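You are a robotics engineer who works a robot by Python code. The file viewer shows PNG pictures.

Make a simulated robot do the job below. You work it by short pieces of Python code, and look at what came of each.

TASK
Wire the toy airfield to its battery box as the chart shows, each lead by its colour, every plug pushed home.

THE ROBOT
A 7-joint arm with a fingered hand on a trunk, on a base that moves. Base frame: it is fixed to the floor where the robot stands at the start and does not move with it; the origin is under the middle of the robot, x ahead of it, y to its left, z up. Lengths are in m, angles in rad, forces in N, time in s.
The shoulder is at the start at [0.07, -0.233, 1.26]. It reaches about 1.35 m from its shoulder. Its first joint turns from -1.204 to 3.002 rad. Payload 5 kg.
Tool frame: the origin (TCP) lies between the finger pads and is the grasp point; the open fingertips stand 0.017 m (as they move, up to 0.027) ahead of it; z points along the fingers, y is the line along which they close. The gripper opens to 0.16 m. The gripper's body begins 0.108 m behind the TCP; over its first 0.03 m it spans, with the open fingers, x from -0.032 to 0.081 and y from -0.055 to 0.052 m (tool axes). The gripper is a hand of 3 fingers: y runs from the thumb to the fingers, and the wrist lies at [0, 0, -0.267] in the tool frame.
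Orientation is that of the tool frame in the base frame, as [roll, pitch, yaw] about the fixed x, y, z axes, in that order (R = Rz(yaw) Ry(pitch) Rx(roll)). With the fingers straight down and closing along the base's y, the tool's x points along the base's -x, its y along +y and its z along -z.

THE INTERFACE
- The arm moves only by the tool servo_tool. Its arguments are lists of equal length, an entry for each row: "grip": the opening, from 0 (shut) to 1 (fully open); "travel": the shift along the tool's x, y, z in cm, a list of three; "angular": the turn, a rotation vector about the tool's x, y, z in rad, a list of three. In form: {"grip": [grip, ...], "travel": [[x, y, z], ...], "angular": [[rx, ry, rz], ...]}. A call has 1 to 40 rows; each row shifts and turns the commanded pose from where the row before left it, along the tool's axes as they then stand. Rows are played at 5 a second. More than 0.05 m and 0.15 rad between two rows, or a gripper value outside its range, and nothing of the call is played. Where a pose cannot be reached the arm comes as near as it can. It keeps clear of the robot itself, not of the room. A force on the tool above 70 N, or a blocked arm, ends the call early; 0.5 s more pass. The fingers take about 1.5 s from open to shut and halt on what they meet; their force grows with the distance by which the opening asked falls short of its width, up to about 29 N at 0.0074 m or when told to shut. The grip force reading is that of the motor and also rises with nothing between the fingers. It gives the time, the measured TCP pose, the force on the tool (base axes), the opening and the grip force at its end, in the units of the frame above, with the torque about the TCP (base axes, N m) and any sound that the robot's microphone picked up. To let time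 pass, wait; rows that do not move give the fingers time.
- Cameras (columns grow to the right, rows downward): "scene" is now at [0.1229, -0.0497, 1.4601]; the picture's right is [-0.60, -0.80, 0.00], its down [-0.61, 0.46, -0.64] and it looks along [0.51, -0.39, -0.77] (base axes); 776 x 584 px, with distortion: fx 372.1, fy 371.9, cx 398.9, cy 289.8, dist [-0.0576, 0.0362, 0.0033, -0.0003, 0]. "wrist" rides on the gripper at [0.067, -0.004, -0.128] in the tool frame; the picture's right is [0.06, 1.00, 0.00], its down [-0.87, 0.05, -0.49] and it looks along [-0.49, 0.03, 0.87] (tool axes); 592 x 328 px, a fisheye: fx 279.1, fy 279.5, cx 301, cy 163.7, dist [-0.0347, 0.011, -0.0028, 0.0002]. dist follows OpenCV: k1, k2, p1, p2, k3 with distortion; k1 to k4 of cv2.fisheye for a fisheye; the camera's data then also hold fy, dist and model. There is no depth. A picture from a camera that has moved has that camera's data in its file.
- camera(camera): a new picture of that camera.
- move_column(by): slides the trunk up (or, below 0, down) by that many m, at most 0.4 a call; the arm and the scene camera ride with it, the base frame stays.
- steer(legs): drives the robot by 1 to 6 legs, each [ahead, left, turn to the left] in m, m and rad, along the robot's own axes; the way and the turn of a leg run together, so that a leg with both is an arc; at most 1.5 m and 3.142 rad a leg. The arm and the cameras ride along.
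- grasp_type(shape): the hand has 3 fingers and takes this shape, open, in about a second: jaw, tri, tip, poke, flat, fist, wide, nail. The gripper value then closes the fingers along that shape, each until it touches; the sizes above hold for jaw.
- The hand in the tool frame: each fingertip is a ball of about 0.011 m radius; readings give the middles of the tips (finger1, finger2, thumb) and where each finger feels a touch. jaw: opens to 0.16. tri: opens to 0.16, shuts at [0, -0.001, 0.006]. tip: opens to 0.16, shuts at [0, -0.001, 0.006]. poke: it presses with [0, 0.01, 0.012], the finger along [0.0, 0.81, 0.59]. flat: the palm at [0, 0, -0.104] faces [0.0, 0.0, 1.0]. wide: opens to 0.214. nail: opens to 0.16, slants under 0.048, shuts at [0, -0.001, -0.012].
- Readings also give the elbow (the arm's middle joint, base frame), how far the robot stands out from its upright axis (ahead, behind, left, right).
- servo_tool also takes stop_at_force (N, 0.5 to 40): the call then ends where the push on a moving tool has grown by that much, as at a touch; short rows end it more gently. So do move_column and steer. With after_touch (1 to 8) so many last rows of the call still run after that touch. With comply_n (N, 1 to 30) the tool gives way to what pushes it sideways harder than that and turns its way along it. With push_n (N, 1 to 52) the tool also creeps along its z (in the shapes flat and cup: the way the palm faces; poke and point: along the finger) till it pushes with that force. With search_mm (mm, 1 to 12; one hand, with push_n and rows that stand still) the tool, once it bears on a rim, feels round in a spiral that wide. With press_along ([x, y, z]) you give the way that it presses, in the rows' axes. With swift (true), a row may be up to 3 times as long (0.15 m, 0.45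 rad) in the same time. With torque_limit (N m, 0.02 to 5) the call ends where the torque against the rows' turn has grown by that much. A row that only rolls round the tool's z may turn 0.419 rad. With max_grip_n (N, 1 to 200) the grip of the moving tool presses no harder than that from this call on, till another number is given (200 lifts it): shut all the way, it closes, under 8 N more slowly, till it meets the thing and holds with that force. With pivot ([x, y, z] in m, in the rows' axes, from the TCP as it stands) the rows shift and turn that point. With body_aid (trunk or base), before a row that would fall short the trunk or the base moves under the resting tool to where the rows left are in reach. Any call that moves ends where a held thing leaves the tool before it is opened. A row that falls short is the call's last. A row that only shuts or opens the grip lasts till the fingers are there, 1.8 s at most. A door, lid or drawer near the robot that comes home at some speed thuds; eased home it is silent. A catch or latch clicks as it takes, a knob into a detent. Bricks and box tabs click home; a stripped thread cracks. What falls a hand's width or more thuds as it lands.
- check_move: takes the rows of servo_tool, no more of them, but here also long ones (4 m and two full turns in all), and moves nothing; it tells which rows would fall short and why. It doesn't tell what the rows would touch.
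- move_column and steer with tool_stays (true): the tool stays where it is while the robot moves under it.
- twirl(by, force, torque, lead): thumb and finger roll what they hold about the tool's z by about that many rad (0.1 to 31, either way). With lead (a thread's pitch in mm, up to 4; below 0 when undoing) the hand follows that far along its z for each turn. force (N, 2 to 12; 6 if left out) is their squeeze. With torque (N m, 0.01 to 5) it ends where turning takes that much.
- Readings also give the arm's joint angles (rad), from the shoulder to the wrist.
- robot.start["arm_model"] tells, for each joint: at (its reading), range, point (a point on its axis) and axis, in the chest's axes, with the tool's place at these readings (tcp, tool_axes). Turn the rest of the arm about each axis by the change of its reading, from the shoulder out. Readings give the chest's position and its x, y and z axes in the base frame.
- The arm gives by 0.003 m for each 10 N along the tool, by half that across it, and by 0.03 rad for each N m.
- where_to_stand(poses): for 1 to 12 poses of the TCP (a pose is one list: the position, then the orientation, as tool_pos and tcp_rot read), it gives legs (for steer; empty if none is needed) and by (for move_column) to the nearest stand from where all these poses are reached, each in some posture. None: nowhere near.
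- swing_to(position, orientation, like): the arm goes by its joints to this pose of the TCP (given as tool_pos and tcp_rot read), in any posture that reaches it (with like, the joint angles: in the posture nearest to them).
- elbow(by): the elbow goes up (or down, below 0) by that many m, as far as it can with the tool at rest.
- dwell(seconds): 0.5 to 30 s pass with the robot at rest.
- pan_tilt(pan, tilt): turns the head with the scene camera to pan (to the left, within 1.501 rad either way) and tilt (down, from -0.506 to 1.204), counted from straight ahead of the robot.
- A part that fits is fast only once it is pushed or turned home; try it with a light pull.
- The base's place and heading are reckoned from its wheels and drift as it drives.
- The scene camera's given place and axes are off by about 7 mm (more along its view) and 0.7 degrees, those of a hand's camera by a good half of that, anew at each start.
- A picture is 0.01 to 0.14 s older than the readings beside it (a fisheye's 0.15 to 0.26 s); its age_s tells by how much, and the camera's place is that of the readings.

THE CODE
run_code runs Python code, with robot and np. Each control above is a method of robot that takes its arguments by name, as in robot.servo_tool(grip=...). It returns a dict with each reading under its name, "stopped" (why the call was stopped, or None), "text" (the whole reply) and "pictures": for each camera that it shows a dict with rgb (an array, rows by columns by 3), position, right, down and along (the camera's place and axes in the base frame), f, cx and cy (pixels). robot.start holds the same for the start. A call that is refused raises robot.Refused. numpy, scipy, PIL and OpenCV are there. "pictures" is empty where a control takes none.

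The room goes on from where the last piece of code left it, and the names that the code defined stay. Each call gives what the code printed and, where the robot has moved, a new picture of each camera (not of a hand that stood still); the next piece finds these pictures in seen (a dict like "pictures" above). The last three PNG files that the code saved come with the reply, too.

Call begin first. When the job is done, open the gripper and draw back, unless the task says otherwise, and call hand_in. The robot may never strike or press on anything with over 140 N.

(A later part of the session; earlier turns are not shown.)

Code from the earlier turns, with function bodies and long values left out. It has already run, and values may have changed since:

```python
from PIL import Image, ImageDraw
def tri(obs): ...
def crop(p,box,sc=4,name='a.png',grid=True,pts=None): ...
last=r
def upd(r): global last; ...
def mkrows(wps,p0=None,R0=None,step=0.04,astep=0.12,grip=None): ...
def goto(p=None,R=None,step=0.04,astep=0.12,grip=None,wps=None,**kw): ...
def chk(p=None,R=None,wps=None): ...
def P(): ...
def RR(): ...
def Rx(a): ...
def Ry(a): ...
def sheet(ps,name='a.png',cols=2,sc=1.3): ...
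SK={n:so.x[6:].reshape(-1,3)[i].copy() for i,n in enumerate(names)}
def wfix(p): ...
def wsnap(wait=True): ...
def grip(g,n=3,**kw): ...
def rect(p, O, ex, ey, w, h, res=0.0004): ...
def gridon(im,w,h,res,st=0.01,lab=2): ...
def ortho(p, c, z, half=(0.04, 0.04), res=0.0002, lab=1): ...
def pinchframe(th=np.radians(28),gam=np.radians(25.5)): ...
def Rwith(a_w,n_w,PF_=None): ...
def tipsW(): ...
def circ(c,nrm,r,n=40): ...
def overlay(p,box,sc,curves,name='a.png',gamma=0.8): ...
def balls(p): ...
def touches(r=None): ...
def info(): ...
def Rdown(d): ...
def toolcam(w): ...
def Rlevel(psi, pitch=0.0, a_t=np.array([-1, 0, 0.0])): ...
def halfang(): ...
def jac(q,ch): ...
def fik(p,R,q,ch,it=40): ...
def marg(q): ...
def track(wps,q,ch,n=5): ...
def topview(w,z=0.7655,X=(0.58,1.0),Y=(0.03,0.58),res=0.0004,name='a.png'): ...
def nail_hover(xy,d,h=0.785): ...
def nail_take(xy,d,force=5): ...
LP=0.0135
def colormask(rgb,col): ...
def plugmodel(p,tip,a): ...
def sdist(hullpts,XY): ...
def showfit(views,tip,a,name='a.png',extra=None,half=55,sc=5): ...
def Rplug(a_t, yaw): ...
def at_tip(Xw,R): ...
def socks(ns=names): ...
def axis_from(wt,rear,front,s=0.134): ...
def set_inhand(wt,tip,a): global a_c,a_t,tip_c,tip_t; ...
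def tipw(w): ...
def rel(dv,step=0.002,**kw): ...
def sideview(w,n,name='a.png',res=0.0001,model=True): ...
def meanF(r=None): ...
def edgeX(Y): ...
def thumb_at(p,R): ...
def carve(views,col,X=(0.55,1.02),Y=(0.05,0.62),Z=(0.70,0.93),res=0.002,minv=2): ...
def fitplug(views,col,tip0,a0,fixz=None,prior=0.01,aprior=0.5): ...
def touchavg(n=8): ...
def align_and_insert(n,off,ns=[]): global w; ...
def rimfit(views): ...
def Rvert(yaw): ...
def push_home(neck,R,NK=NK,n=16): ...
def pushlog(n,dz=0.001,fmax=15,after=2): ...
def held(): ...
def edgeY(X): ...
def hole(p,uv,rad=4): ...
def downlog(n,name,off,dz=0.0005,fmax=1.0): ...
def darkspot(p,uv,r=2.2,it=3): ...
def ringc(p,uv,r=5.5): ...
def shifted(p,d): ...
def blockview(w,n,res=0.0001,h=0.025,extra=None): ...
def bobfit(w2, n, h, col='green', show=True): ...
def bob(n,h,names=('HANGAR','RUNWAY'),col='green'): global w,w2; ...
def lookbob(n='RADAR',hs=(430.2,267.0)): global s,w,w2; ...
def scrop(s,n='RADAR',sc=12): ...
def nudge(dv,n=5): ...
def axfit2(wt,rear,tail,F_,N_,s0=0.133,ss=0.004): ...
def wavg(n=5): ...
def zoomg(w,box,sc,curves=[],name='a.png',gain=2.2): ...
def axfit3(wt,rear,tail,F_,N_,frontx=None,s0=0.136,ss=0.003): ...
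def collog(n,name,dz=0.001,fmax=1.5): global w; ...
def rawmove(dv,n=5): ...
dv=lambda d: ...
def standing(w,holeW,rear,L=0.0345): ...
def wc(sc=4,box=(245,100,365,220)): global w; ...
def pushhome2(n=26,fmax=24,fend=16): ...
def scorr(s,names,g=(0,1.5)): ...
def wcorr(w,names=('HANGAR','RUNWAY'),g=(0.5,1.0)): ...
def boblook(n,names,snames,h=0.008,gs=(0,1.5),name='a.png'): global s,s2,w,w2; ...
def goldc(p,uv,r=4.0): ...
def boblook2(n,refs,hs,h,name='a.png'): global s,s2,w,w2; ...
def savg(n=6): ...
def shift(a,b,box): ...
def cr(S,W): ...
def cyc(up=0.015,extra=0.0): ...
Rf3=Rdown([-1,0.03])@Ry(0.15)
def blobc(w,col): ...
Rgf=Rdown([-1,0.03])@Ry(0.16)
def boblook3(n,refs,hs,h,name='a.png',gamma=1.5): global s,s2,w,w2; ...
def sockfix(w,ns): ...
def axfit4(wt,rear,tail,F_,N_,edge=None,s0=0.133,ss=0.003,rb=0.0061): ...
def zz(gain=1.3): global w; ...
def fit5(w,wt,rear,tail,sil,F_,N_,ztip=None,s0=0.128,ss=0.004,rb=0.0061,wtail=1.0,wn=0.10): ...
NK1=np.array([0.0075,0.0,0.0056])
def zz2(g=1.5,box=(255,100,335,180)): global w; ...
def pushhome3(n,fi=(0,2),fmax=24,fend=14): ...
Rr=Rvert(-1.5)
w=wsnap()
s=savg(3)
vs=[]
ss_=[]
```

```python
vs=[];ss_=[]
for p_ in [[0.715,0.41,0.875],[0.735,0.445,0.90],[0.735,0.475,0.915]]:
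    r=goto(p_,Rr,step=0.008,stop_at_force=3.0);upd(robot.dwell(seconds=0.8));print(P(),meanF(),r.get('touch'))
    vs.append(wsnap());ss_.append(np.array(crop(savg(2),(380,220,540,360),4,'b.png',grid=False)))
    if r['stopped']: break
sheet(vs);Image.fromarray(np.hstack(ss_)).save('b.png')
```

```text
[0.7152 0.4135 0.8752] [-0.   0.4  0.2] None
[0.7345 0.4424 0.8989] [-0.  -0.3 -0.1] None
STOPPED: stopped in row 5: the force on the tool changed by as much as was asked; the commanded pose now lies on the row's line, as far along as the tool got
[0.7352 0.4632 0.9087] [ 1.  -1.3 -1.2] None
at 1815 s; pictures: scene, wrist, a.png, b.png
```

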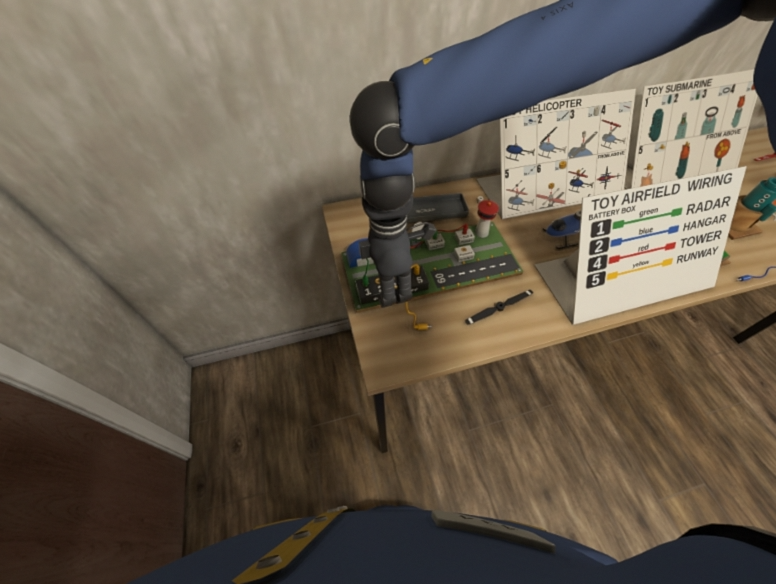

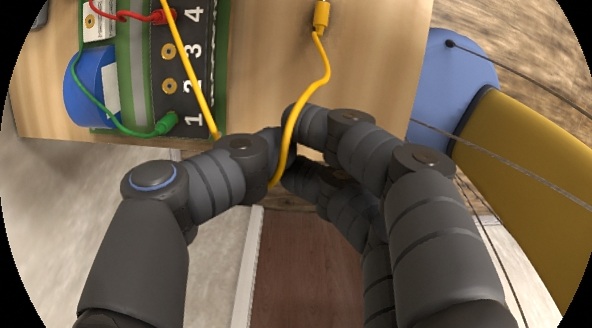

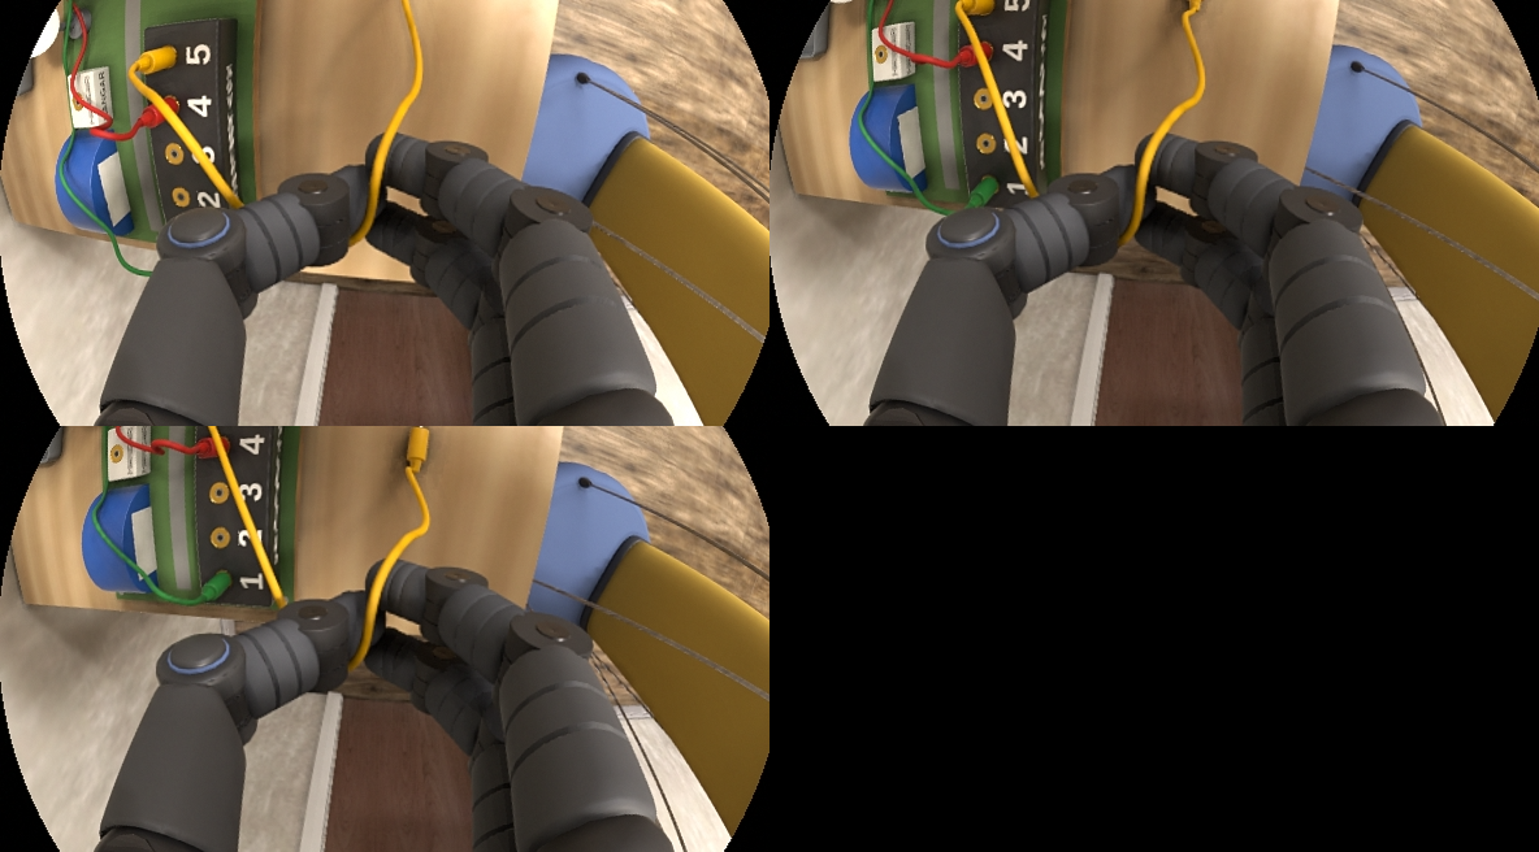

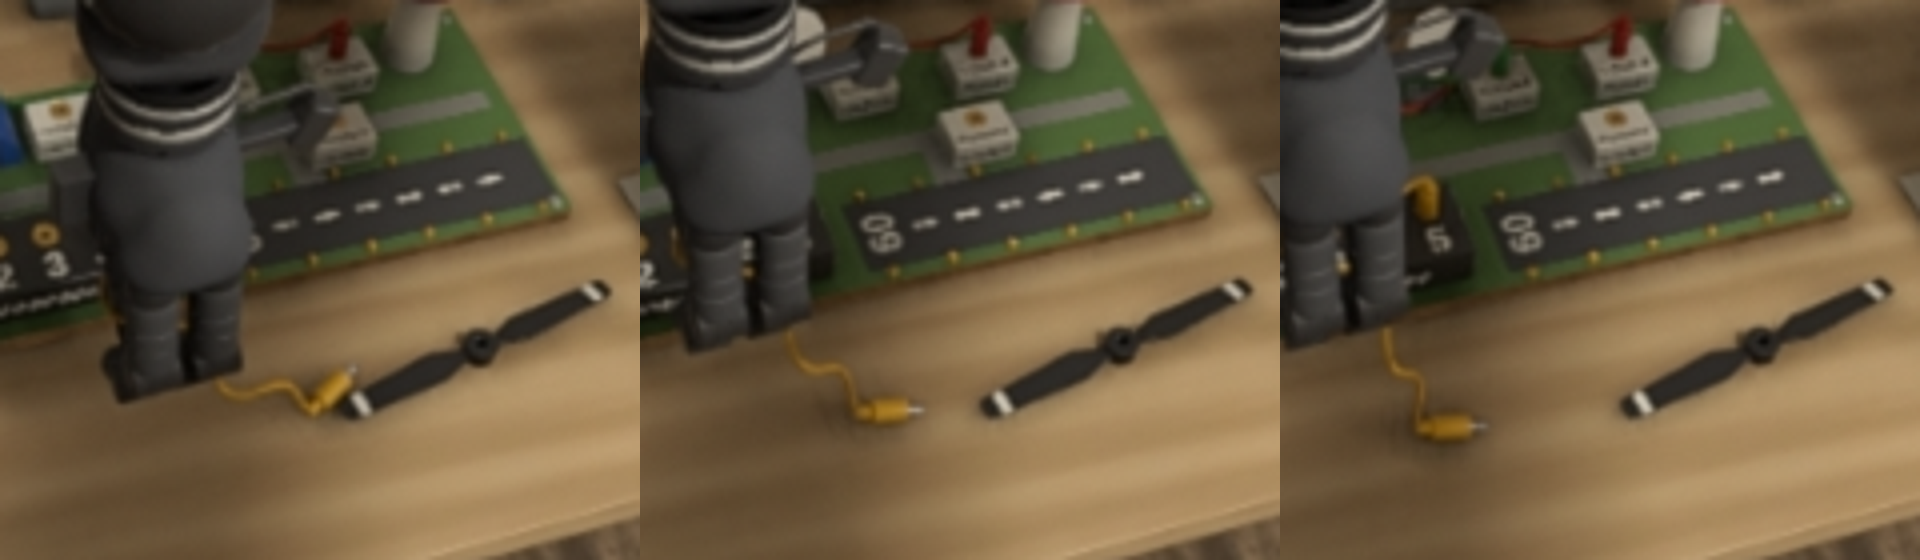

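```python
vs=[];ss_=[]
W=[([0.715,0.45,0.895],Rvert(-2.2)),([0.69,0.44,0.885],Rvert(-2.9)),([0.65,0.44,0.86],Rvert(-3.1))]
c=chk(wps=W)
for p_,R_ in W:
    r=goto(p_,R_,step=0.008,astep=0.08,stop_at_force=3.0);upd(robot.dwell(seconds=0.8));print(P(),meanF(),r.get('touch'))
    vs.append(wsnap());ss_.append(np.array(crop(savg(2),(350,260,510,400),4,'b.png',grid=False)))
    if r['stopped']: break
sheet(vs);Image.fromarray(np.hstack(ss_)).save('b.png')
```

```text
every row is in reach
fingertips at the last pose, as now bent (base frame): [[0.762, 0.144, 0.856], [0.79, 0.133, 0.856], [0.771, 0.126, 0.857]]
[0.7165 0.4502 0.8969] [-0.1 -0.4 -0.2] None
[0.6896 0.4396 0.8847] [ 0.1  0.2 -0.3] None
[0.6501 0.4407 0.8603] [ 1.  -0.5  0.1] None
at 1829 s; pictures: scene, wrist, a.png, b.png
```

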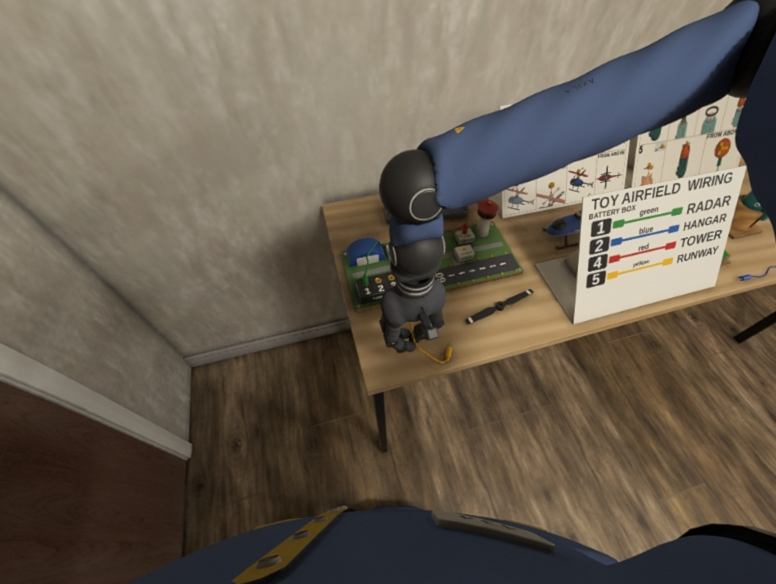

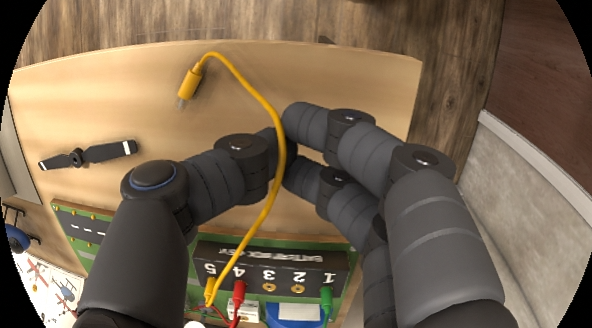

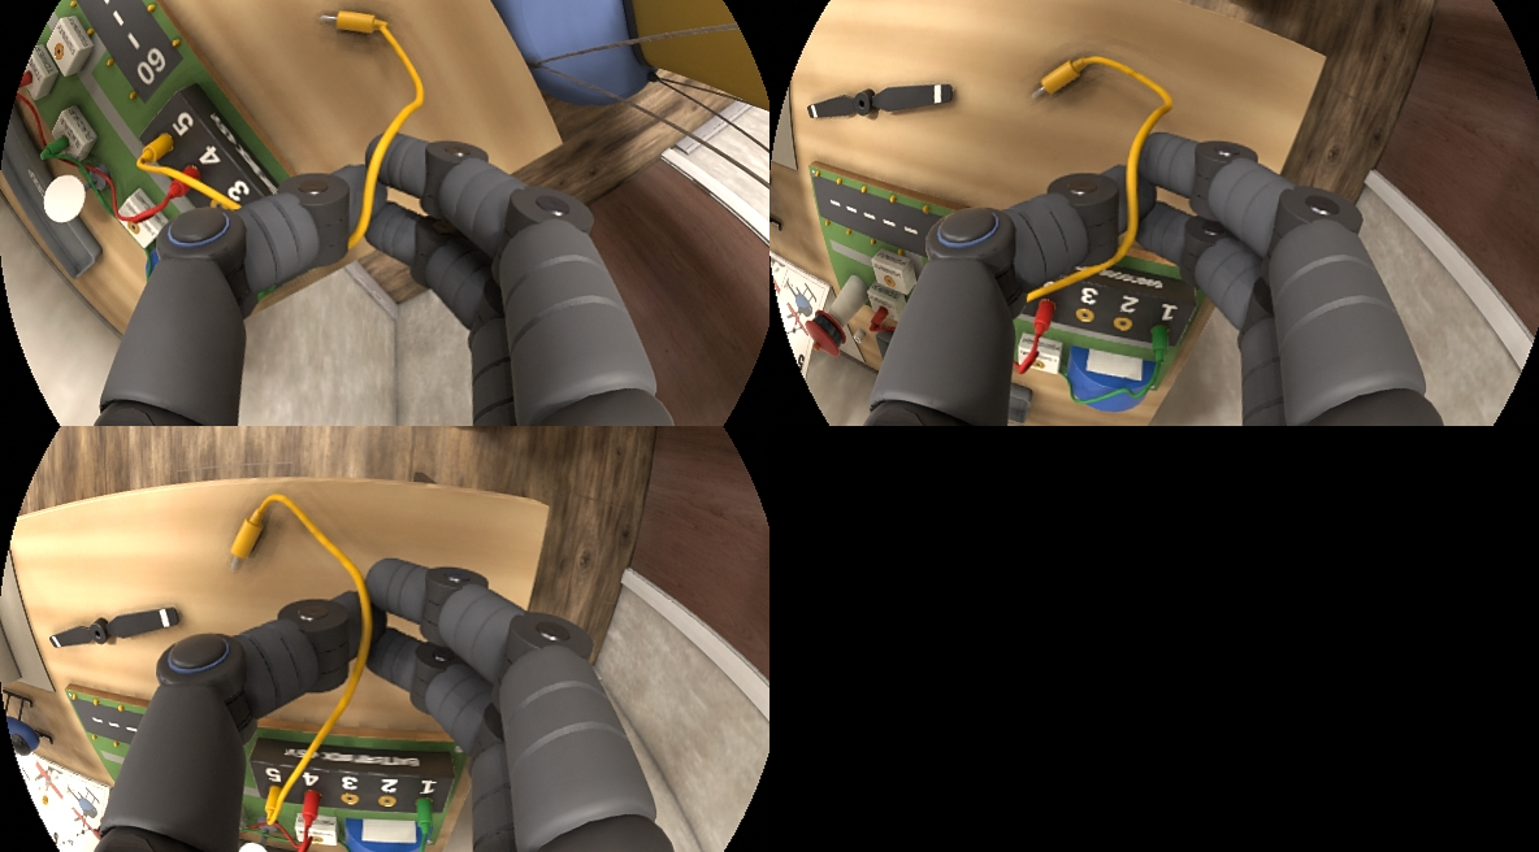

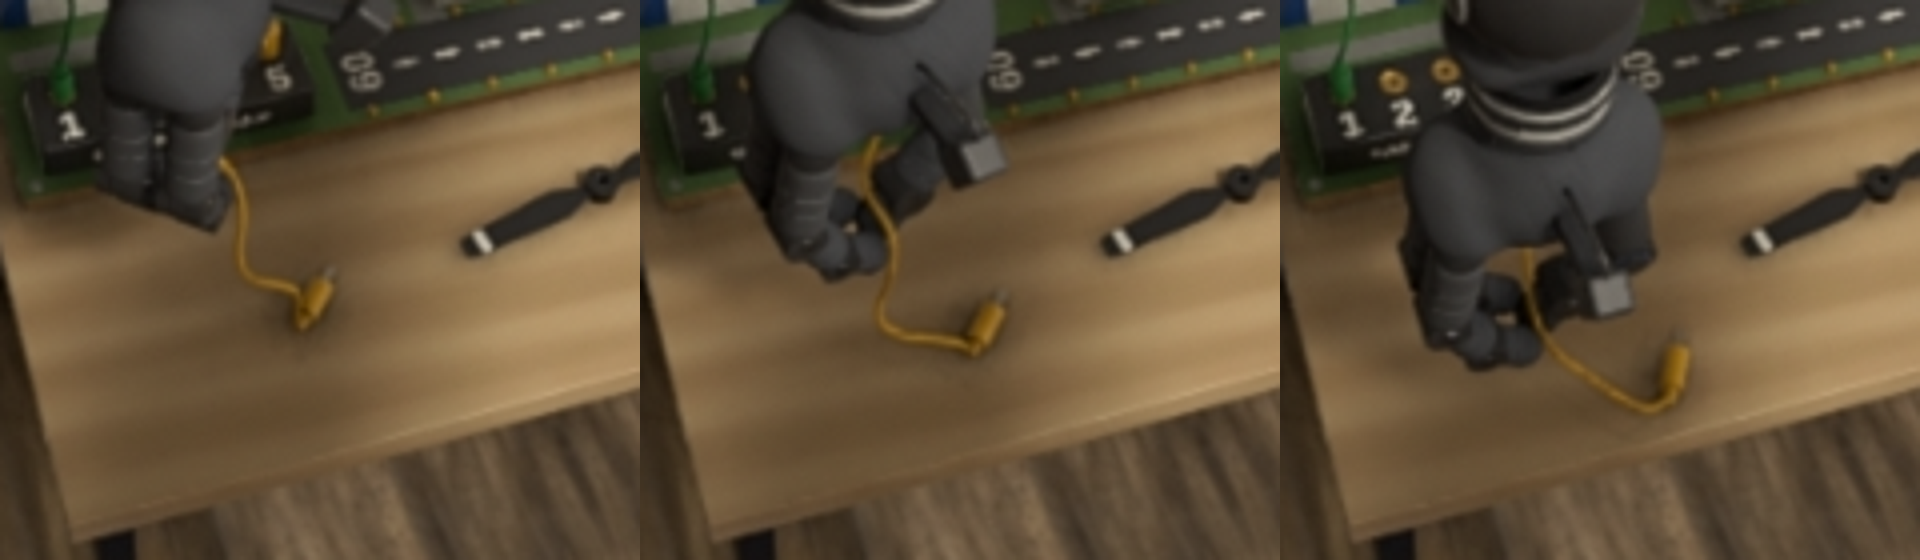

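```python
vs=[];ss_=[]
Rr=Rvert(-3.1)
W=[([0.61,0.43,0.865],Rr),([0.575,0.42,0.865],Rr),([0.565,0.42,0.82],Rr)]
c=chk(wps=W)
for p_,R_ in W:
    r=goto(p_,R_,step=0.006,astep=0.08,stop_at_force=3.0);upd(robot.dwell(seconds=1.0));print(P(),meanF(),r.get('touch'))
    vs.append(wsnap());ss_.append(np.array(crop(savg(2),(350,300,510,440),4,'b.png',grid=False)))
    if r['stopped']: break
sheet(vs);Image.fromarray(np.hstack(ss_)).save('b.png')
```

```text
every row is in reach
fingertips at the last pose, as now bent (base frame): [[0.676, 0.161, 0.815], [0.703, 0.15, 0.815], [0.685, 0.144, 0.816]]
STOPPED: stopped in row 6: the force on the tool changed by as much as was asked; the commanded pose now lies on the row's line, as far along as the tool got
[0.6244 0.4337 0.8643] [ 1.8 -0.5 -0. ] None
at 1833 s; pictures: scene, wrist, a.png, b.png
```

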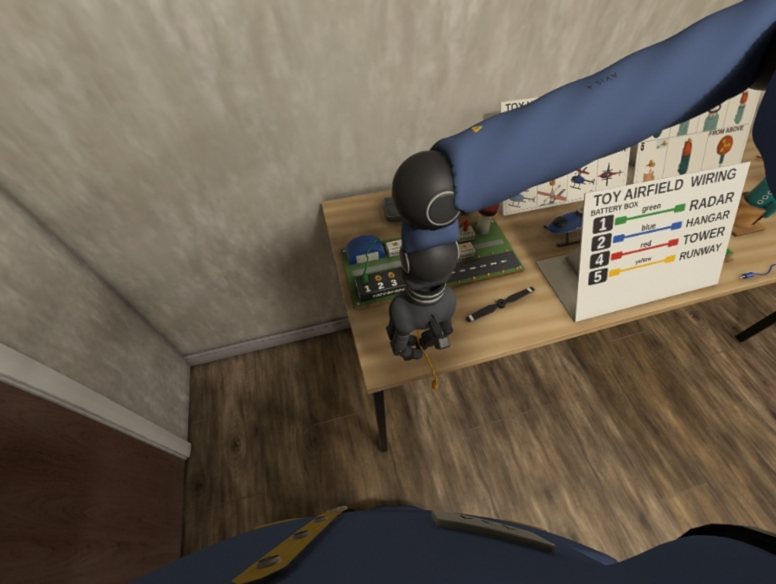

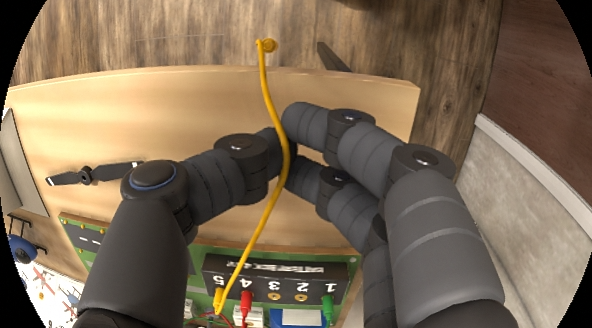

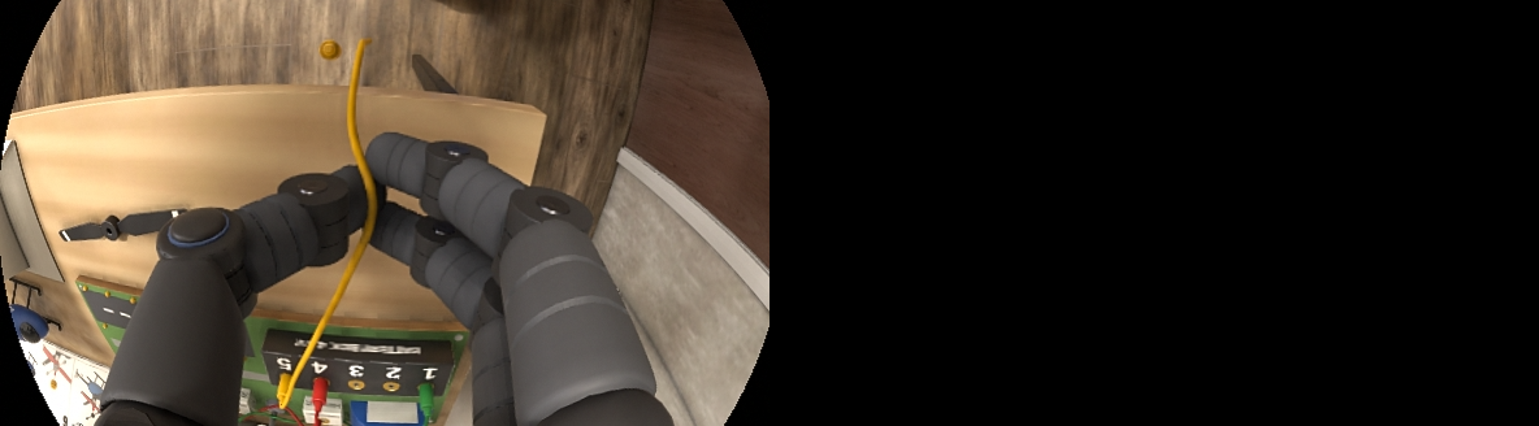

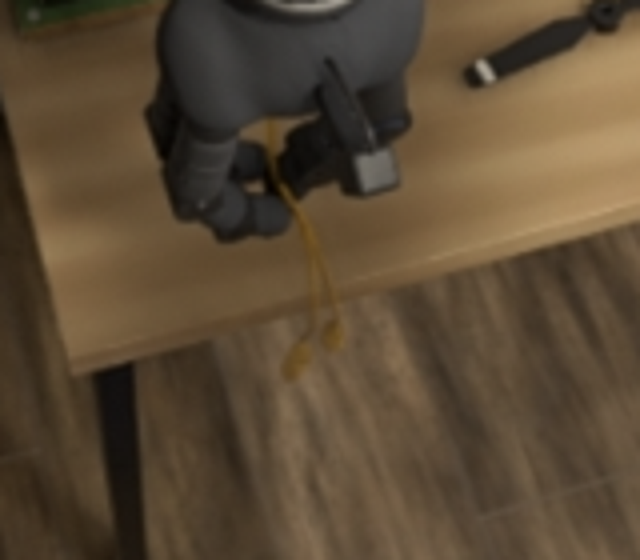

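```python
r=goto([0.632,0.415,0.785],Rr,step=0.006,stop_at_force=3.0);upd(robot.dwell(seconds=2.0));print(P(),meanF())
grip(0.08,n=4,max_grip_n=200);grip(0.2,n=4);grip(0.45,n=4)
w1=wsnap()
goto(P()+[0,0,0.07],step=0.015,stop_at_force=3)
upd(robot.dwell(seconds=3.0))
w2=wsnap();sheet([w1,w2])
print(Rf3.round(2), Rgf.round(2))
```

```text
[0.6309 0.4141 0.7821] [ 0.3 -0.3  0. ]
[[ 0.99 -0.03  0.15]
 [-0.03 -1.   -0.  ]
 [ 0.15  0.   -0.99]] [[ 0.99 -0.03  0.16]
 [-0.03 -1.   -0.  ]
 [ 0.16  0.   -0.99]]
at 1853 s; pictures: scene, wrist, a.png
```

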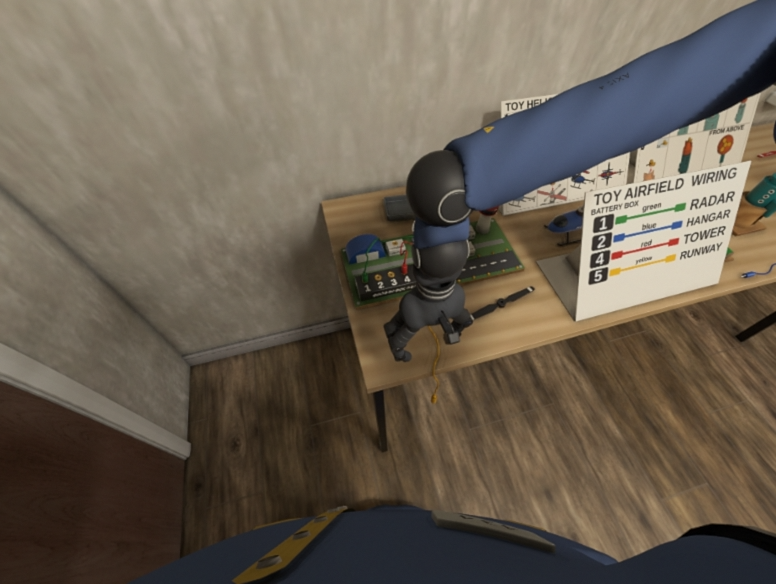

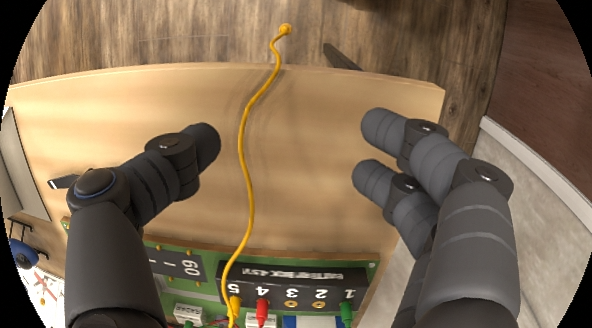

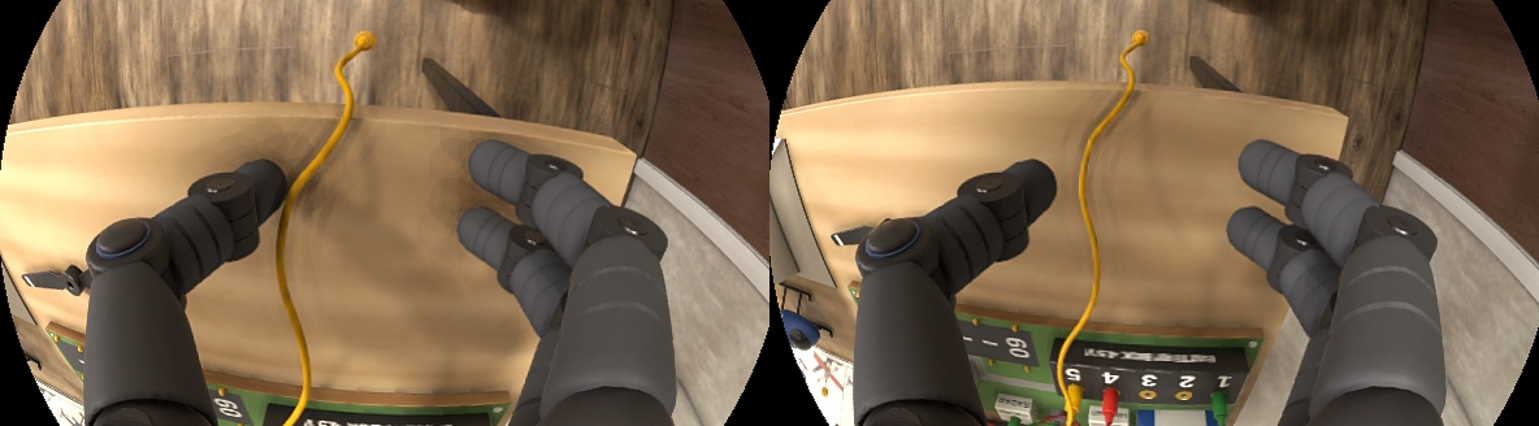

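```python
tp0=tri([(w1,blobc(w1,'yellow')),(w2,blobc(w2,'yellow'))]);print(tp0)
Rq3=Rvert(-3.1)@Ry(-0.15);print(Rq3.round(2))
vs=[]
goto([0.56,0.42,0.85],Rq3,step=0.03,grip=0.8)
for p_ in [[0.535,0.36,0.775],[0.535,0.47,0.775]]:
    chk(p_,Rq3)
    goto([p_[0],p_[1],0.82],Rq3,step=0.03);goto(p_,Rq3,step=0.02,stop_at_force=4);upd(robot.dwell(seconds=1));vs.append(wavg(3))
sheet(vs)
c=tri([(v,blobc(v,'yellow')) for v in vs]);print(c)
```

```text
(array([0.5785, 0.3993, 0.6596]), [array([0.2, 0.3]), array([-0.1, -0.2])])
[[-0.99 -0.04  0.15]
 [-0.04  1.    0.01]
 [-0.15  0.   -0.99]]
every row is in reach
fingertips at the last pose, as now bent (base frame): [[0.649, 0.183, 0.767], [0.677, 0.172, 0.771], [0.607, 0.038, 0.771]]
every row is in reach
fingertips at the last pose, as now bent (base frame): [[0.696, 0.283, 0.766], [0.724, 0.272, 0.77], [0.654, 0.138, 0.771]]
(array([0.5811, 0.3988, 0.6666]), [array([-0. ,  0.5]), array([ 0. , -0.5])])
at 1868 s; pictures: scene, wrist, a.png
```

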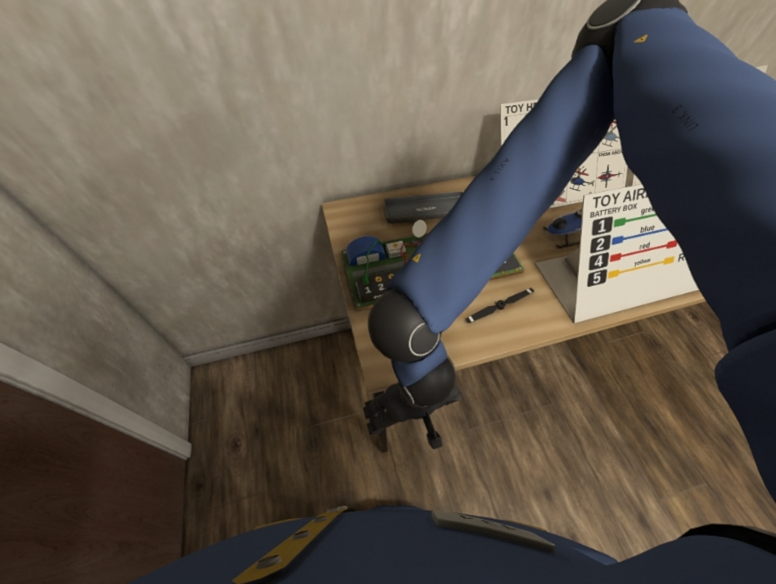

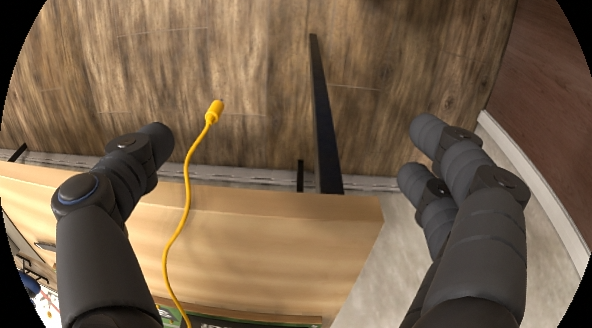

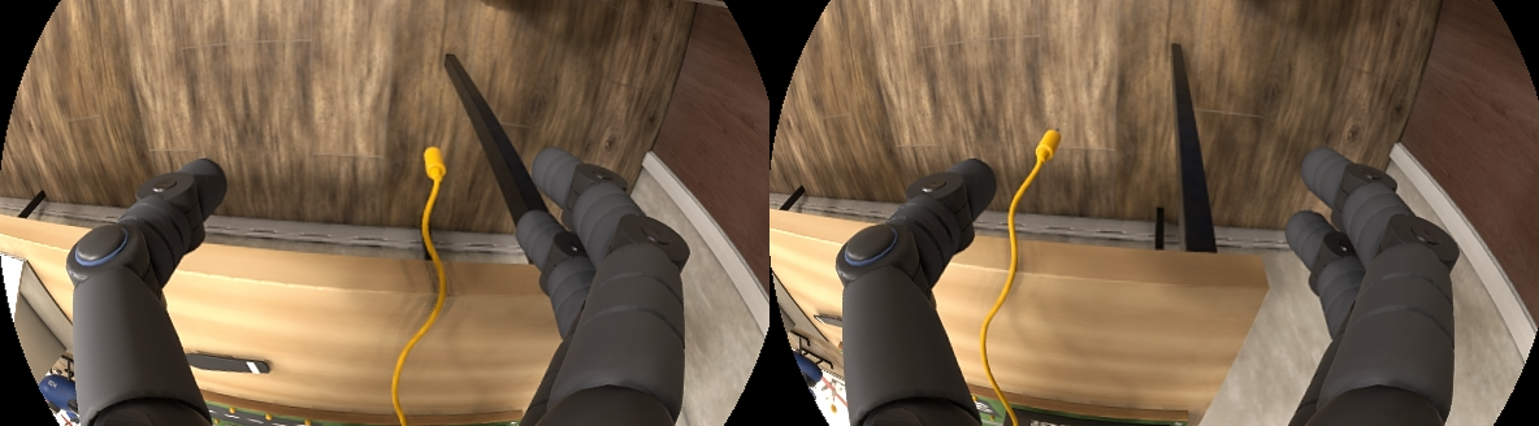

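```python
tp,aa=fitplug(vs,'yellow',c[0]+[0,0,-(LP+0.010)],[0,0,-1.]);print(tp,aa)
from scipy.spatial.transform import Rotation as Rot_
u_=np.array([0.0150,0.0295,0.002]);u_/=np.linalg.norm(u_)
def apinch(l):
    a=np.array([0,0,1.]);a=a-u_*(a@u_);a/=np.linalg.norm(a);n=np.cross(u_,a);n*=np.sign(n[0])
    return a*np.cos(l)+n*np.sin(l)
ap=apinch(0.32);print(ap)
Rg=Rplug(ap,-3.1);print(Rg.round(2))
G=tp-aa*(LP+0.024-0.006)
pg=G-Rg@NK1;print(G,pg)
chk(wps=[(pg+[-0.04,0,0.0],Rg),(pg,Rg),(pg+[-0.01,0,0.2],Rg),([0.75,0.38,0.9],Rplug(ap,-2.3)),(SK['RUNWAY']+[0,0,0.08],Rplug(ap,-1.4)),(SK['RUNWAY']+[0,0,0.02],Rplug(ap,-1.4))])
goto([0.525,0.40,0.76],Rg,step=0.03,grip=0.4)
goto(pg+[-0.04,0,0.0],Rg,step=0.015,stop_at_force=3);upd(robot.dwell(seconds=1));w3=wavg(3)
tp,aa=fitplug(vs+[w3],'yellow',tp,aa);print(tp,aa)
showfit(vs+[w3],tp,aa,half=45,sc=5)
```

```text
[0.5782 0.3985 0.6378] [-0.053  -0.0094 -0.9985]
[ 0.2544 -0.1936  0.9475]
[[-0.97 -0.09  0.24]
 [-0.04  0.98  0.21]
 [-0.25  0.19 -0.95]]
[0.5799 0.3988 0.6692] [0.5858 0.3979 0.6764]
would fall short: row 6 (row 6: joint 3, 4 at its end (1 is at the shoulder); short by 0.044 m and 0.0 rad; another posture of the arm reaches the last pose; with body_aid the robot looks for a place from which the rows are in reach)
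fingertips at the last pose, as now bent (base frame): [[0.838, -0.161, 0.816], [0.845, -0.133, 0.823], [0.986, -0.177, 0.791]]
[0.579  0.3996 0.6371] [ 0.0022 -0.0099 -0.9999]
at 1875 s; pictures: scene, wrist, a.png
```

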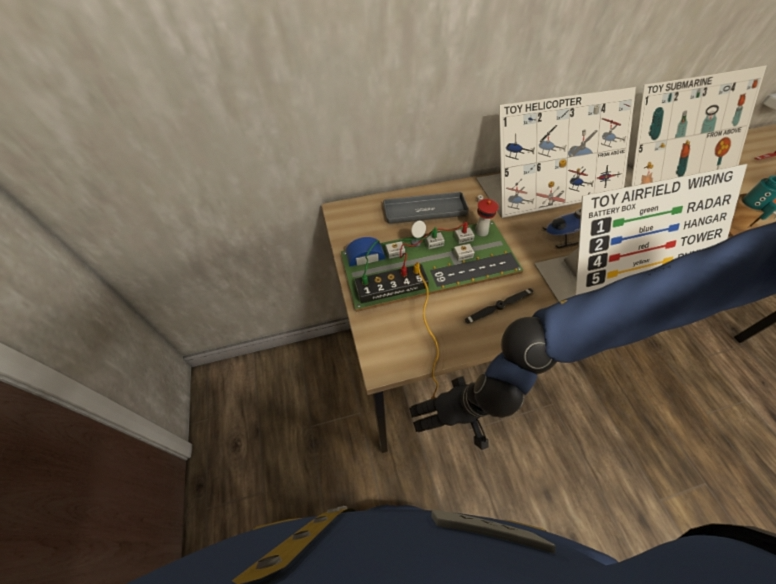

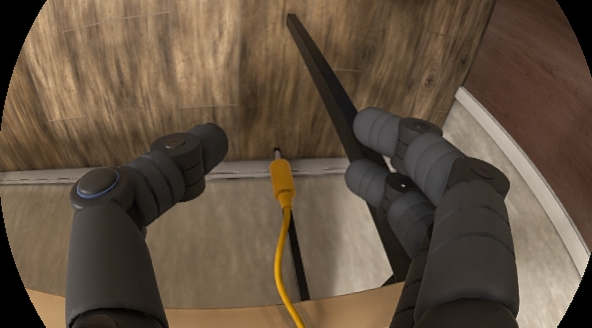

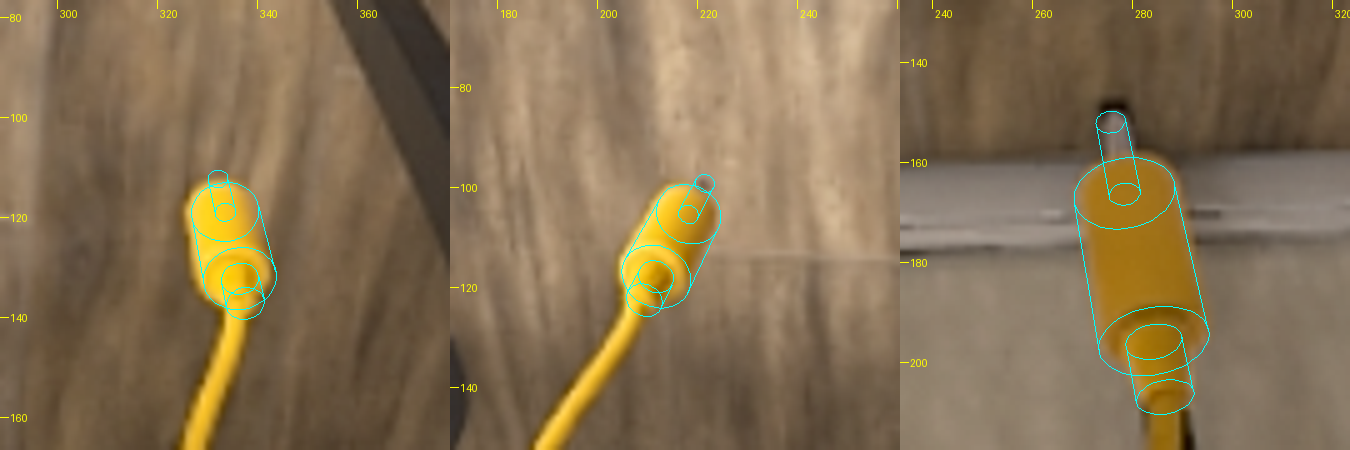

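```python
for l in (0.32,0.25):
  for yw in (-1.4,-1.8,-2.2,-2.6):
    a_=apinch(l);R_=Rplug(a_,yw)
    print(l,yw,end=': ')
    c=robot.check_move(**mkrows([(pg+[-0.01,0,0.2],Rg),([0.75,0.38,0.9],Rplug(a_,-2.6)),(SK['RUNWAY']+[0,0,0.08],R_),(SK['RUNWAY']+[0,0,0.018],R_)],step=1.0,astep=2.0))
    print(c['text'].split('\n')[0][:150])
print(last['joints'] if 'joints' in last else last.keys())
```

```text
0.32 -1.4: would fall short: row 1 (row 1: joint 4 at its end (1 is at the shoulder); short by 0.058 m and 0.0 rad; another posture of the arm reaches the last p
0.32 -1.8: would fall short: row 1 (row 1: joint 4 at its end (1 is at the shoulder); short by 0.058 m and 0.0 rad; another posture of the arm reaches the last p
0.32 -2.2: would fall short: row 1 (row 1: joint 4 at its end (1 is at the shoulder); short by 0.058 m and 0.0 rad; another posture of the arm reaches the last p
0.32 -2.6: would fall short: row 1 (row 1: joint 4 at its end (1 is at the shoulder); short by 0.058 m and 0.0 rad; another posture of the arm reaches the last p
0.25 -1.4: would fall short: row 1 (row 1: joint 4 at its end (1 is at the shoulder); short by 0.058 m and 0.0 rad; another posture of the arm reaches the last p
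0.25 -1.8: would fall short: row 1 (row 1: joint 4 at its end (1 is at the shoulder); short by 0.058 m and 0.0 rad; another posture of the arm reaches the last p
0.25 -2.2: would fall short: row 1 (row 1: joint 4 at its end (1 is at the shoulder); short by 0.058 m and 0.0 rad; another posture of the arm reaches the last p
0.25 -2.6: would fall short: row 1 (row 1: joint 4 at its end (1 is at the shoulder); short by 0.058 m and 0.0 rad; another posture of the arm reaches the last p
dict_keys(['stopped', 'text', 'time_s', 'tool_pos', 'tcp_rot', 'wrist_force', 'mean force', 'ft_torque', 'opening', 'gripper_force', 'shape', 'fingertips', 'joint angles', 'elbow', 'trunk travel left (down, up)', 'robot x, y, heading', 'stands out', 'chest position', 'chest axes', 'head pan, tilt', 'pictures'])
at 1875 s; pictures: scene, wrist
```

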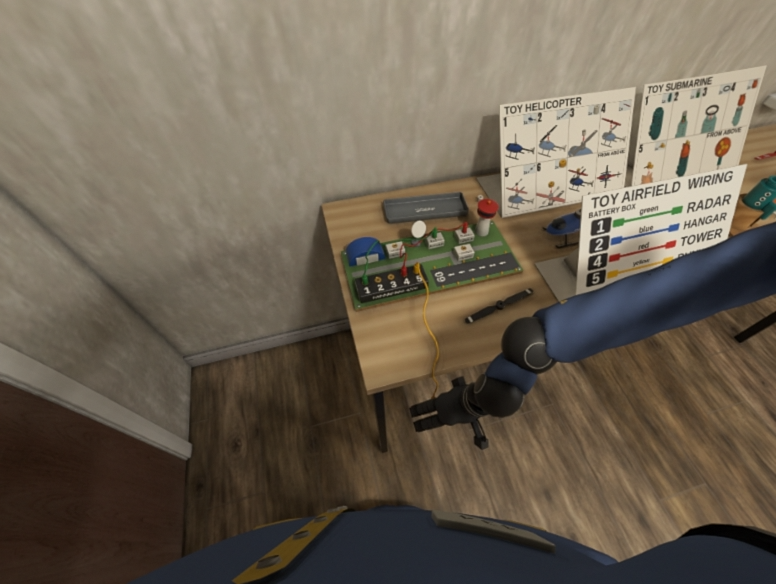

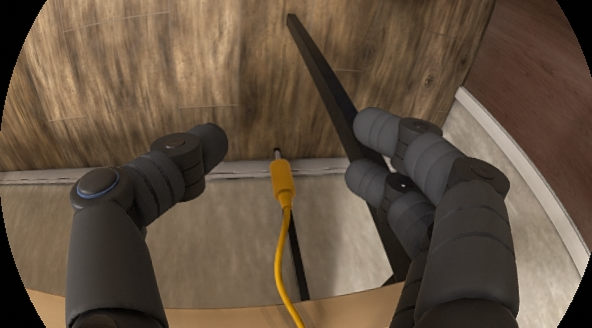

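```python
print(last['joint angles'],last['trunk travel left (down, up)'])
G=tp-aa*(LP+0.024-0.006)
pg=G-Rg@NK1
grip(0.22,n=3)
goto(pg,Rg,step=0.008,stop_at_force=2.5);upd(robot.dwell(seconds=1));info()
w4=wavg(3)
tp4,aa4=fitplug([w4,w3],'yellow',tp,aa);print(tp4,aa4)
G4=tp4-aa4*(LP+0.018);print('G tool',w4['R'].T@(G4-w4['P']),'a tool',w4['R'].T@aa4)
zoomg(w4,(235,95,345,195),8,plugmodel(w4,tp4,aa4)+balls(w4),'a.png',1.3)
```

```text
[1.265, 0.724, -2.194, 2.328, -0.637, -0.84, 0.864] [-0.722, 0.218]
t 1878.9 p [0.5844 0.3983 0.6772] F [-0.1 -0.8  0.2] op 0.034 gf 0.1 tips [[0.0153, 0.0279, 0.0074], [-0.015, 0.0276, 0.0073], [-0.0003, -0.0289, 0.0052]] touch None h [-0.0883 -0.0805 -0.0932] {}
[0.5793 0.3995 0.6368] [ 0.0379 -0.0087 -0.9992]
G tool [0.0083 0.0003 0.0073] a tool [ 0.2187 -0.2054  0.9539]
at 1879 s; pictures: scene, wrist, a.png
```

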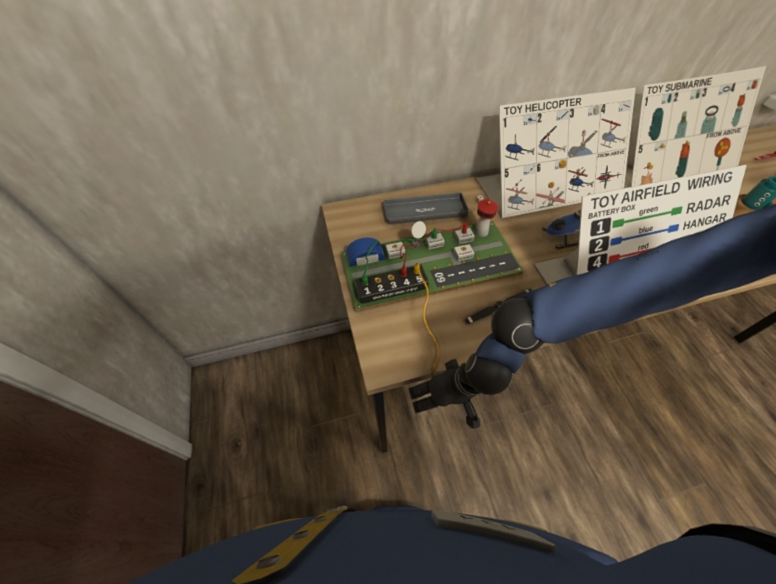

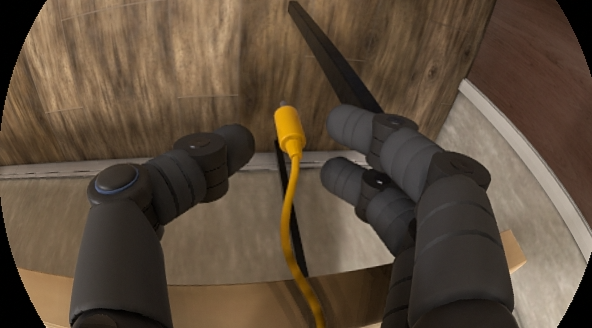

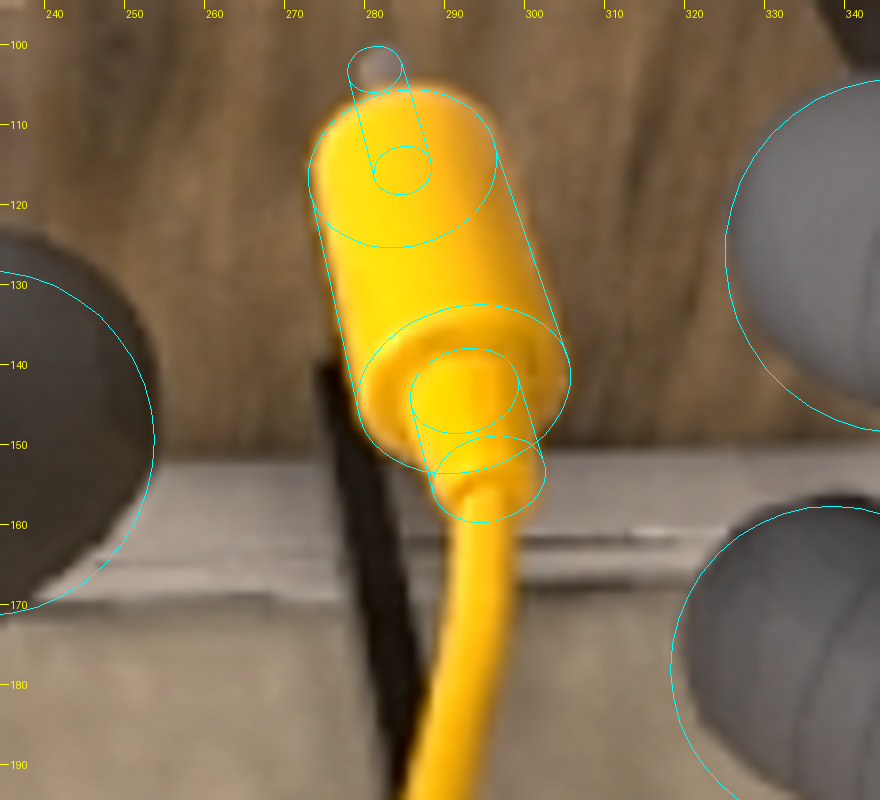

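```python
rawmove(RR()@np.array([0.0006,0,0.0012]))
ims=[]
box=(250,85,335,180)
grip(0.1,n=4,max_grip_n=3);zz2(1.2,box)
grip(0.0,n=8,max_grip_n=3);info();zz2(1.2,box)
grip(0.0,n=5,max_grip_n=9);info();zz2(1.2,box)
Image.fromarray(np.hstack(ims)).save('a.png')
```

```text
[0.5837 0.3981 0.6757] [-0.  -0.  -0.2] 0.1 None
t 1885.2 p [0.5837 0.3981 0.6757] F [ 0.  -0.1 -0.2] op 0.0039 gf 3.1 tips [[0.0155, 0.0142, 0.0069], [-0.0157, 0.0094, 0.0056], [-0.0014, -0.0131, 0.0049]] touch [[0.0107, 0.0073, 0.0058], None, [0.0051, -0.0041, 0.0064]] h [-0.092  -0.0838 -0.0911] {}
t 1886.8 p [0.5837 0.398  0.6757] F [ 0.3  0.3 -1.1] op 0.0027 gf 9.0 tips [[0.0155, 0.0142, 0.0069], [-0.015, 0.0039, 0.0038], [-0.0005, -0.0122, 0.0041]] touch [[0.0108, 0.0077, 0.0046], None, [0.0049, -0.0043, 0.0043]] h [-0.092  -0.0833 -0.0904] {}
at 1887 s; pictures: scene, wrist, a.png
```

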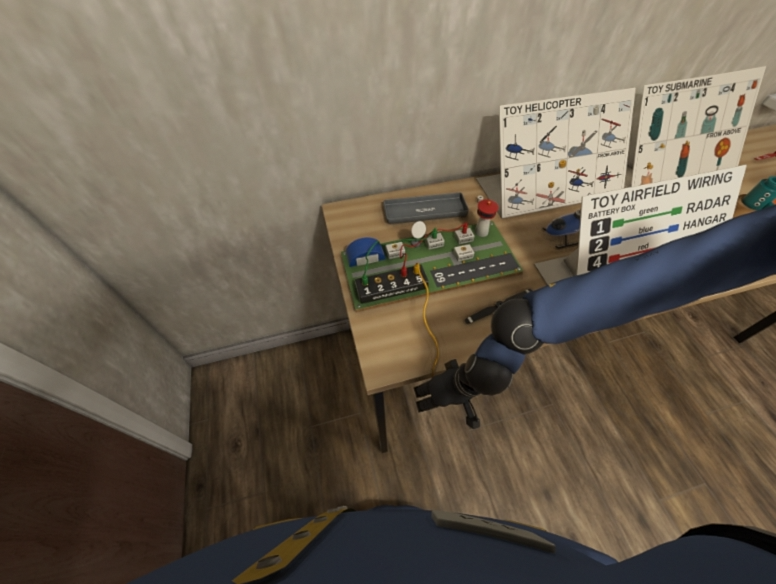

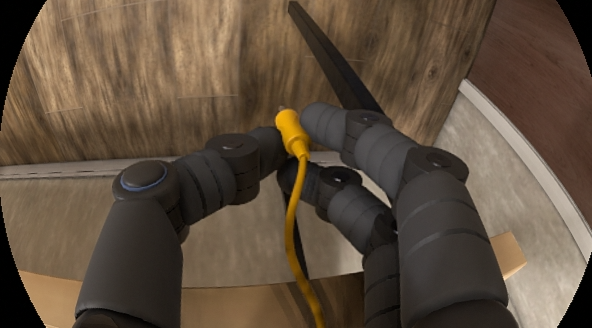

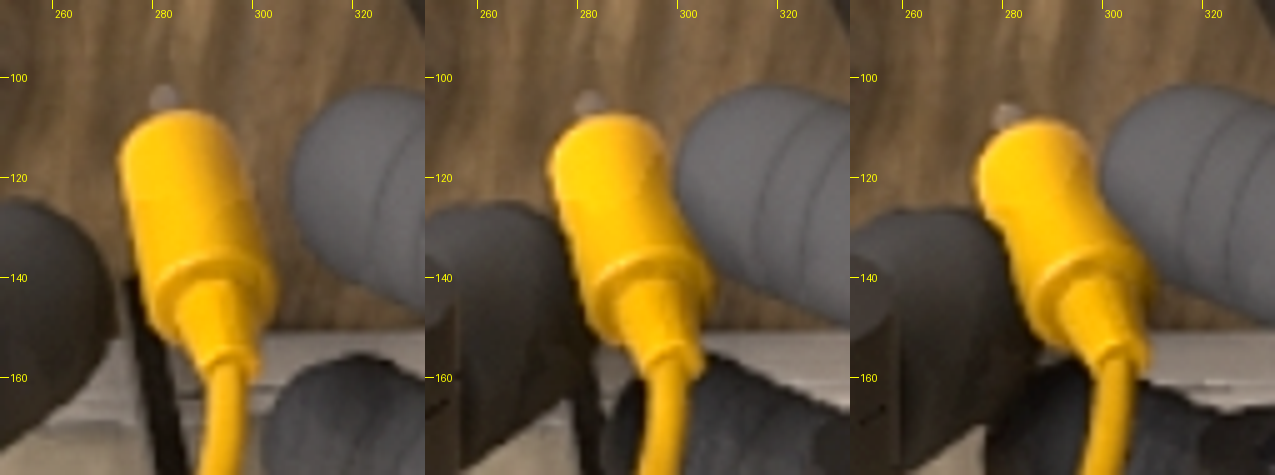

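```python
goto(P()+[-0.022,0,0.02],step=0.006,stop_at_force=2.5);print(meanF())
upd(robot.move_column(by=0.17,stop_at_force=3));info()
w=wavg(2);sheet([w],sc=2,cols=1)
for yw in (-1.4,-1.8,-2.2):
    R_=Rplug(ap,yw)
    print(yw,end=': ')
    c=robot.check_move(**mkrows([([0.68,0.38,0.88],Rplug(ap,-2.8)),([0.78,0.29,0.88],Rplug(ap,-2.2)),(SK['RUNWAY']+[0,0,0.08],R_),(SK['RUNWAY']+[0,0,0.018],R_)],step=1.0,astep=2.0))
    print(c['text'].split('\n')[0][:250])
```

```text
[ 0.4  0.2 -0.7]
t 1900.0 p [0.5614 0.3988 0.8647] F [ 0.1  0.4 -0.4] op 0.0017 gf 8.9 tips [[0.0155, 0.0142, 0.0069], [-0.015, 0.0039, 0.0038], [-0.0009, -0.0111, 0.0039]] touch [[0.011, 0.0091, 0.0061], None, [0.0046, -0.0029, 0.0059]] h [0.097  0.1057 0.0991] {}
-1.4: every row is in reach
-1.8: every row is in reach
-2.2: every row is in reach
at 1901 s; pictures: scene, wrist, a.png
```

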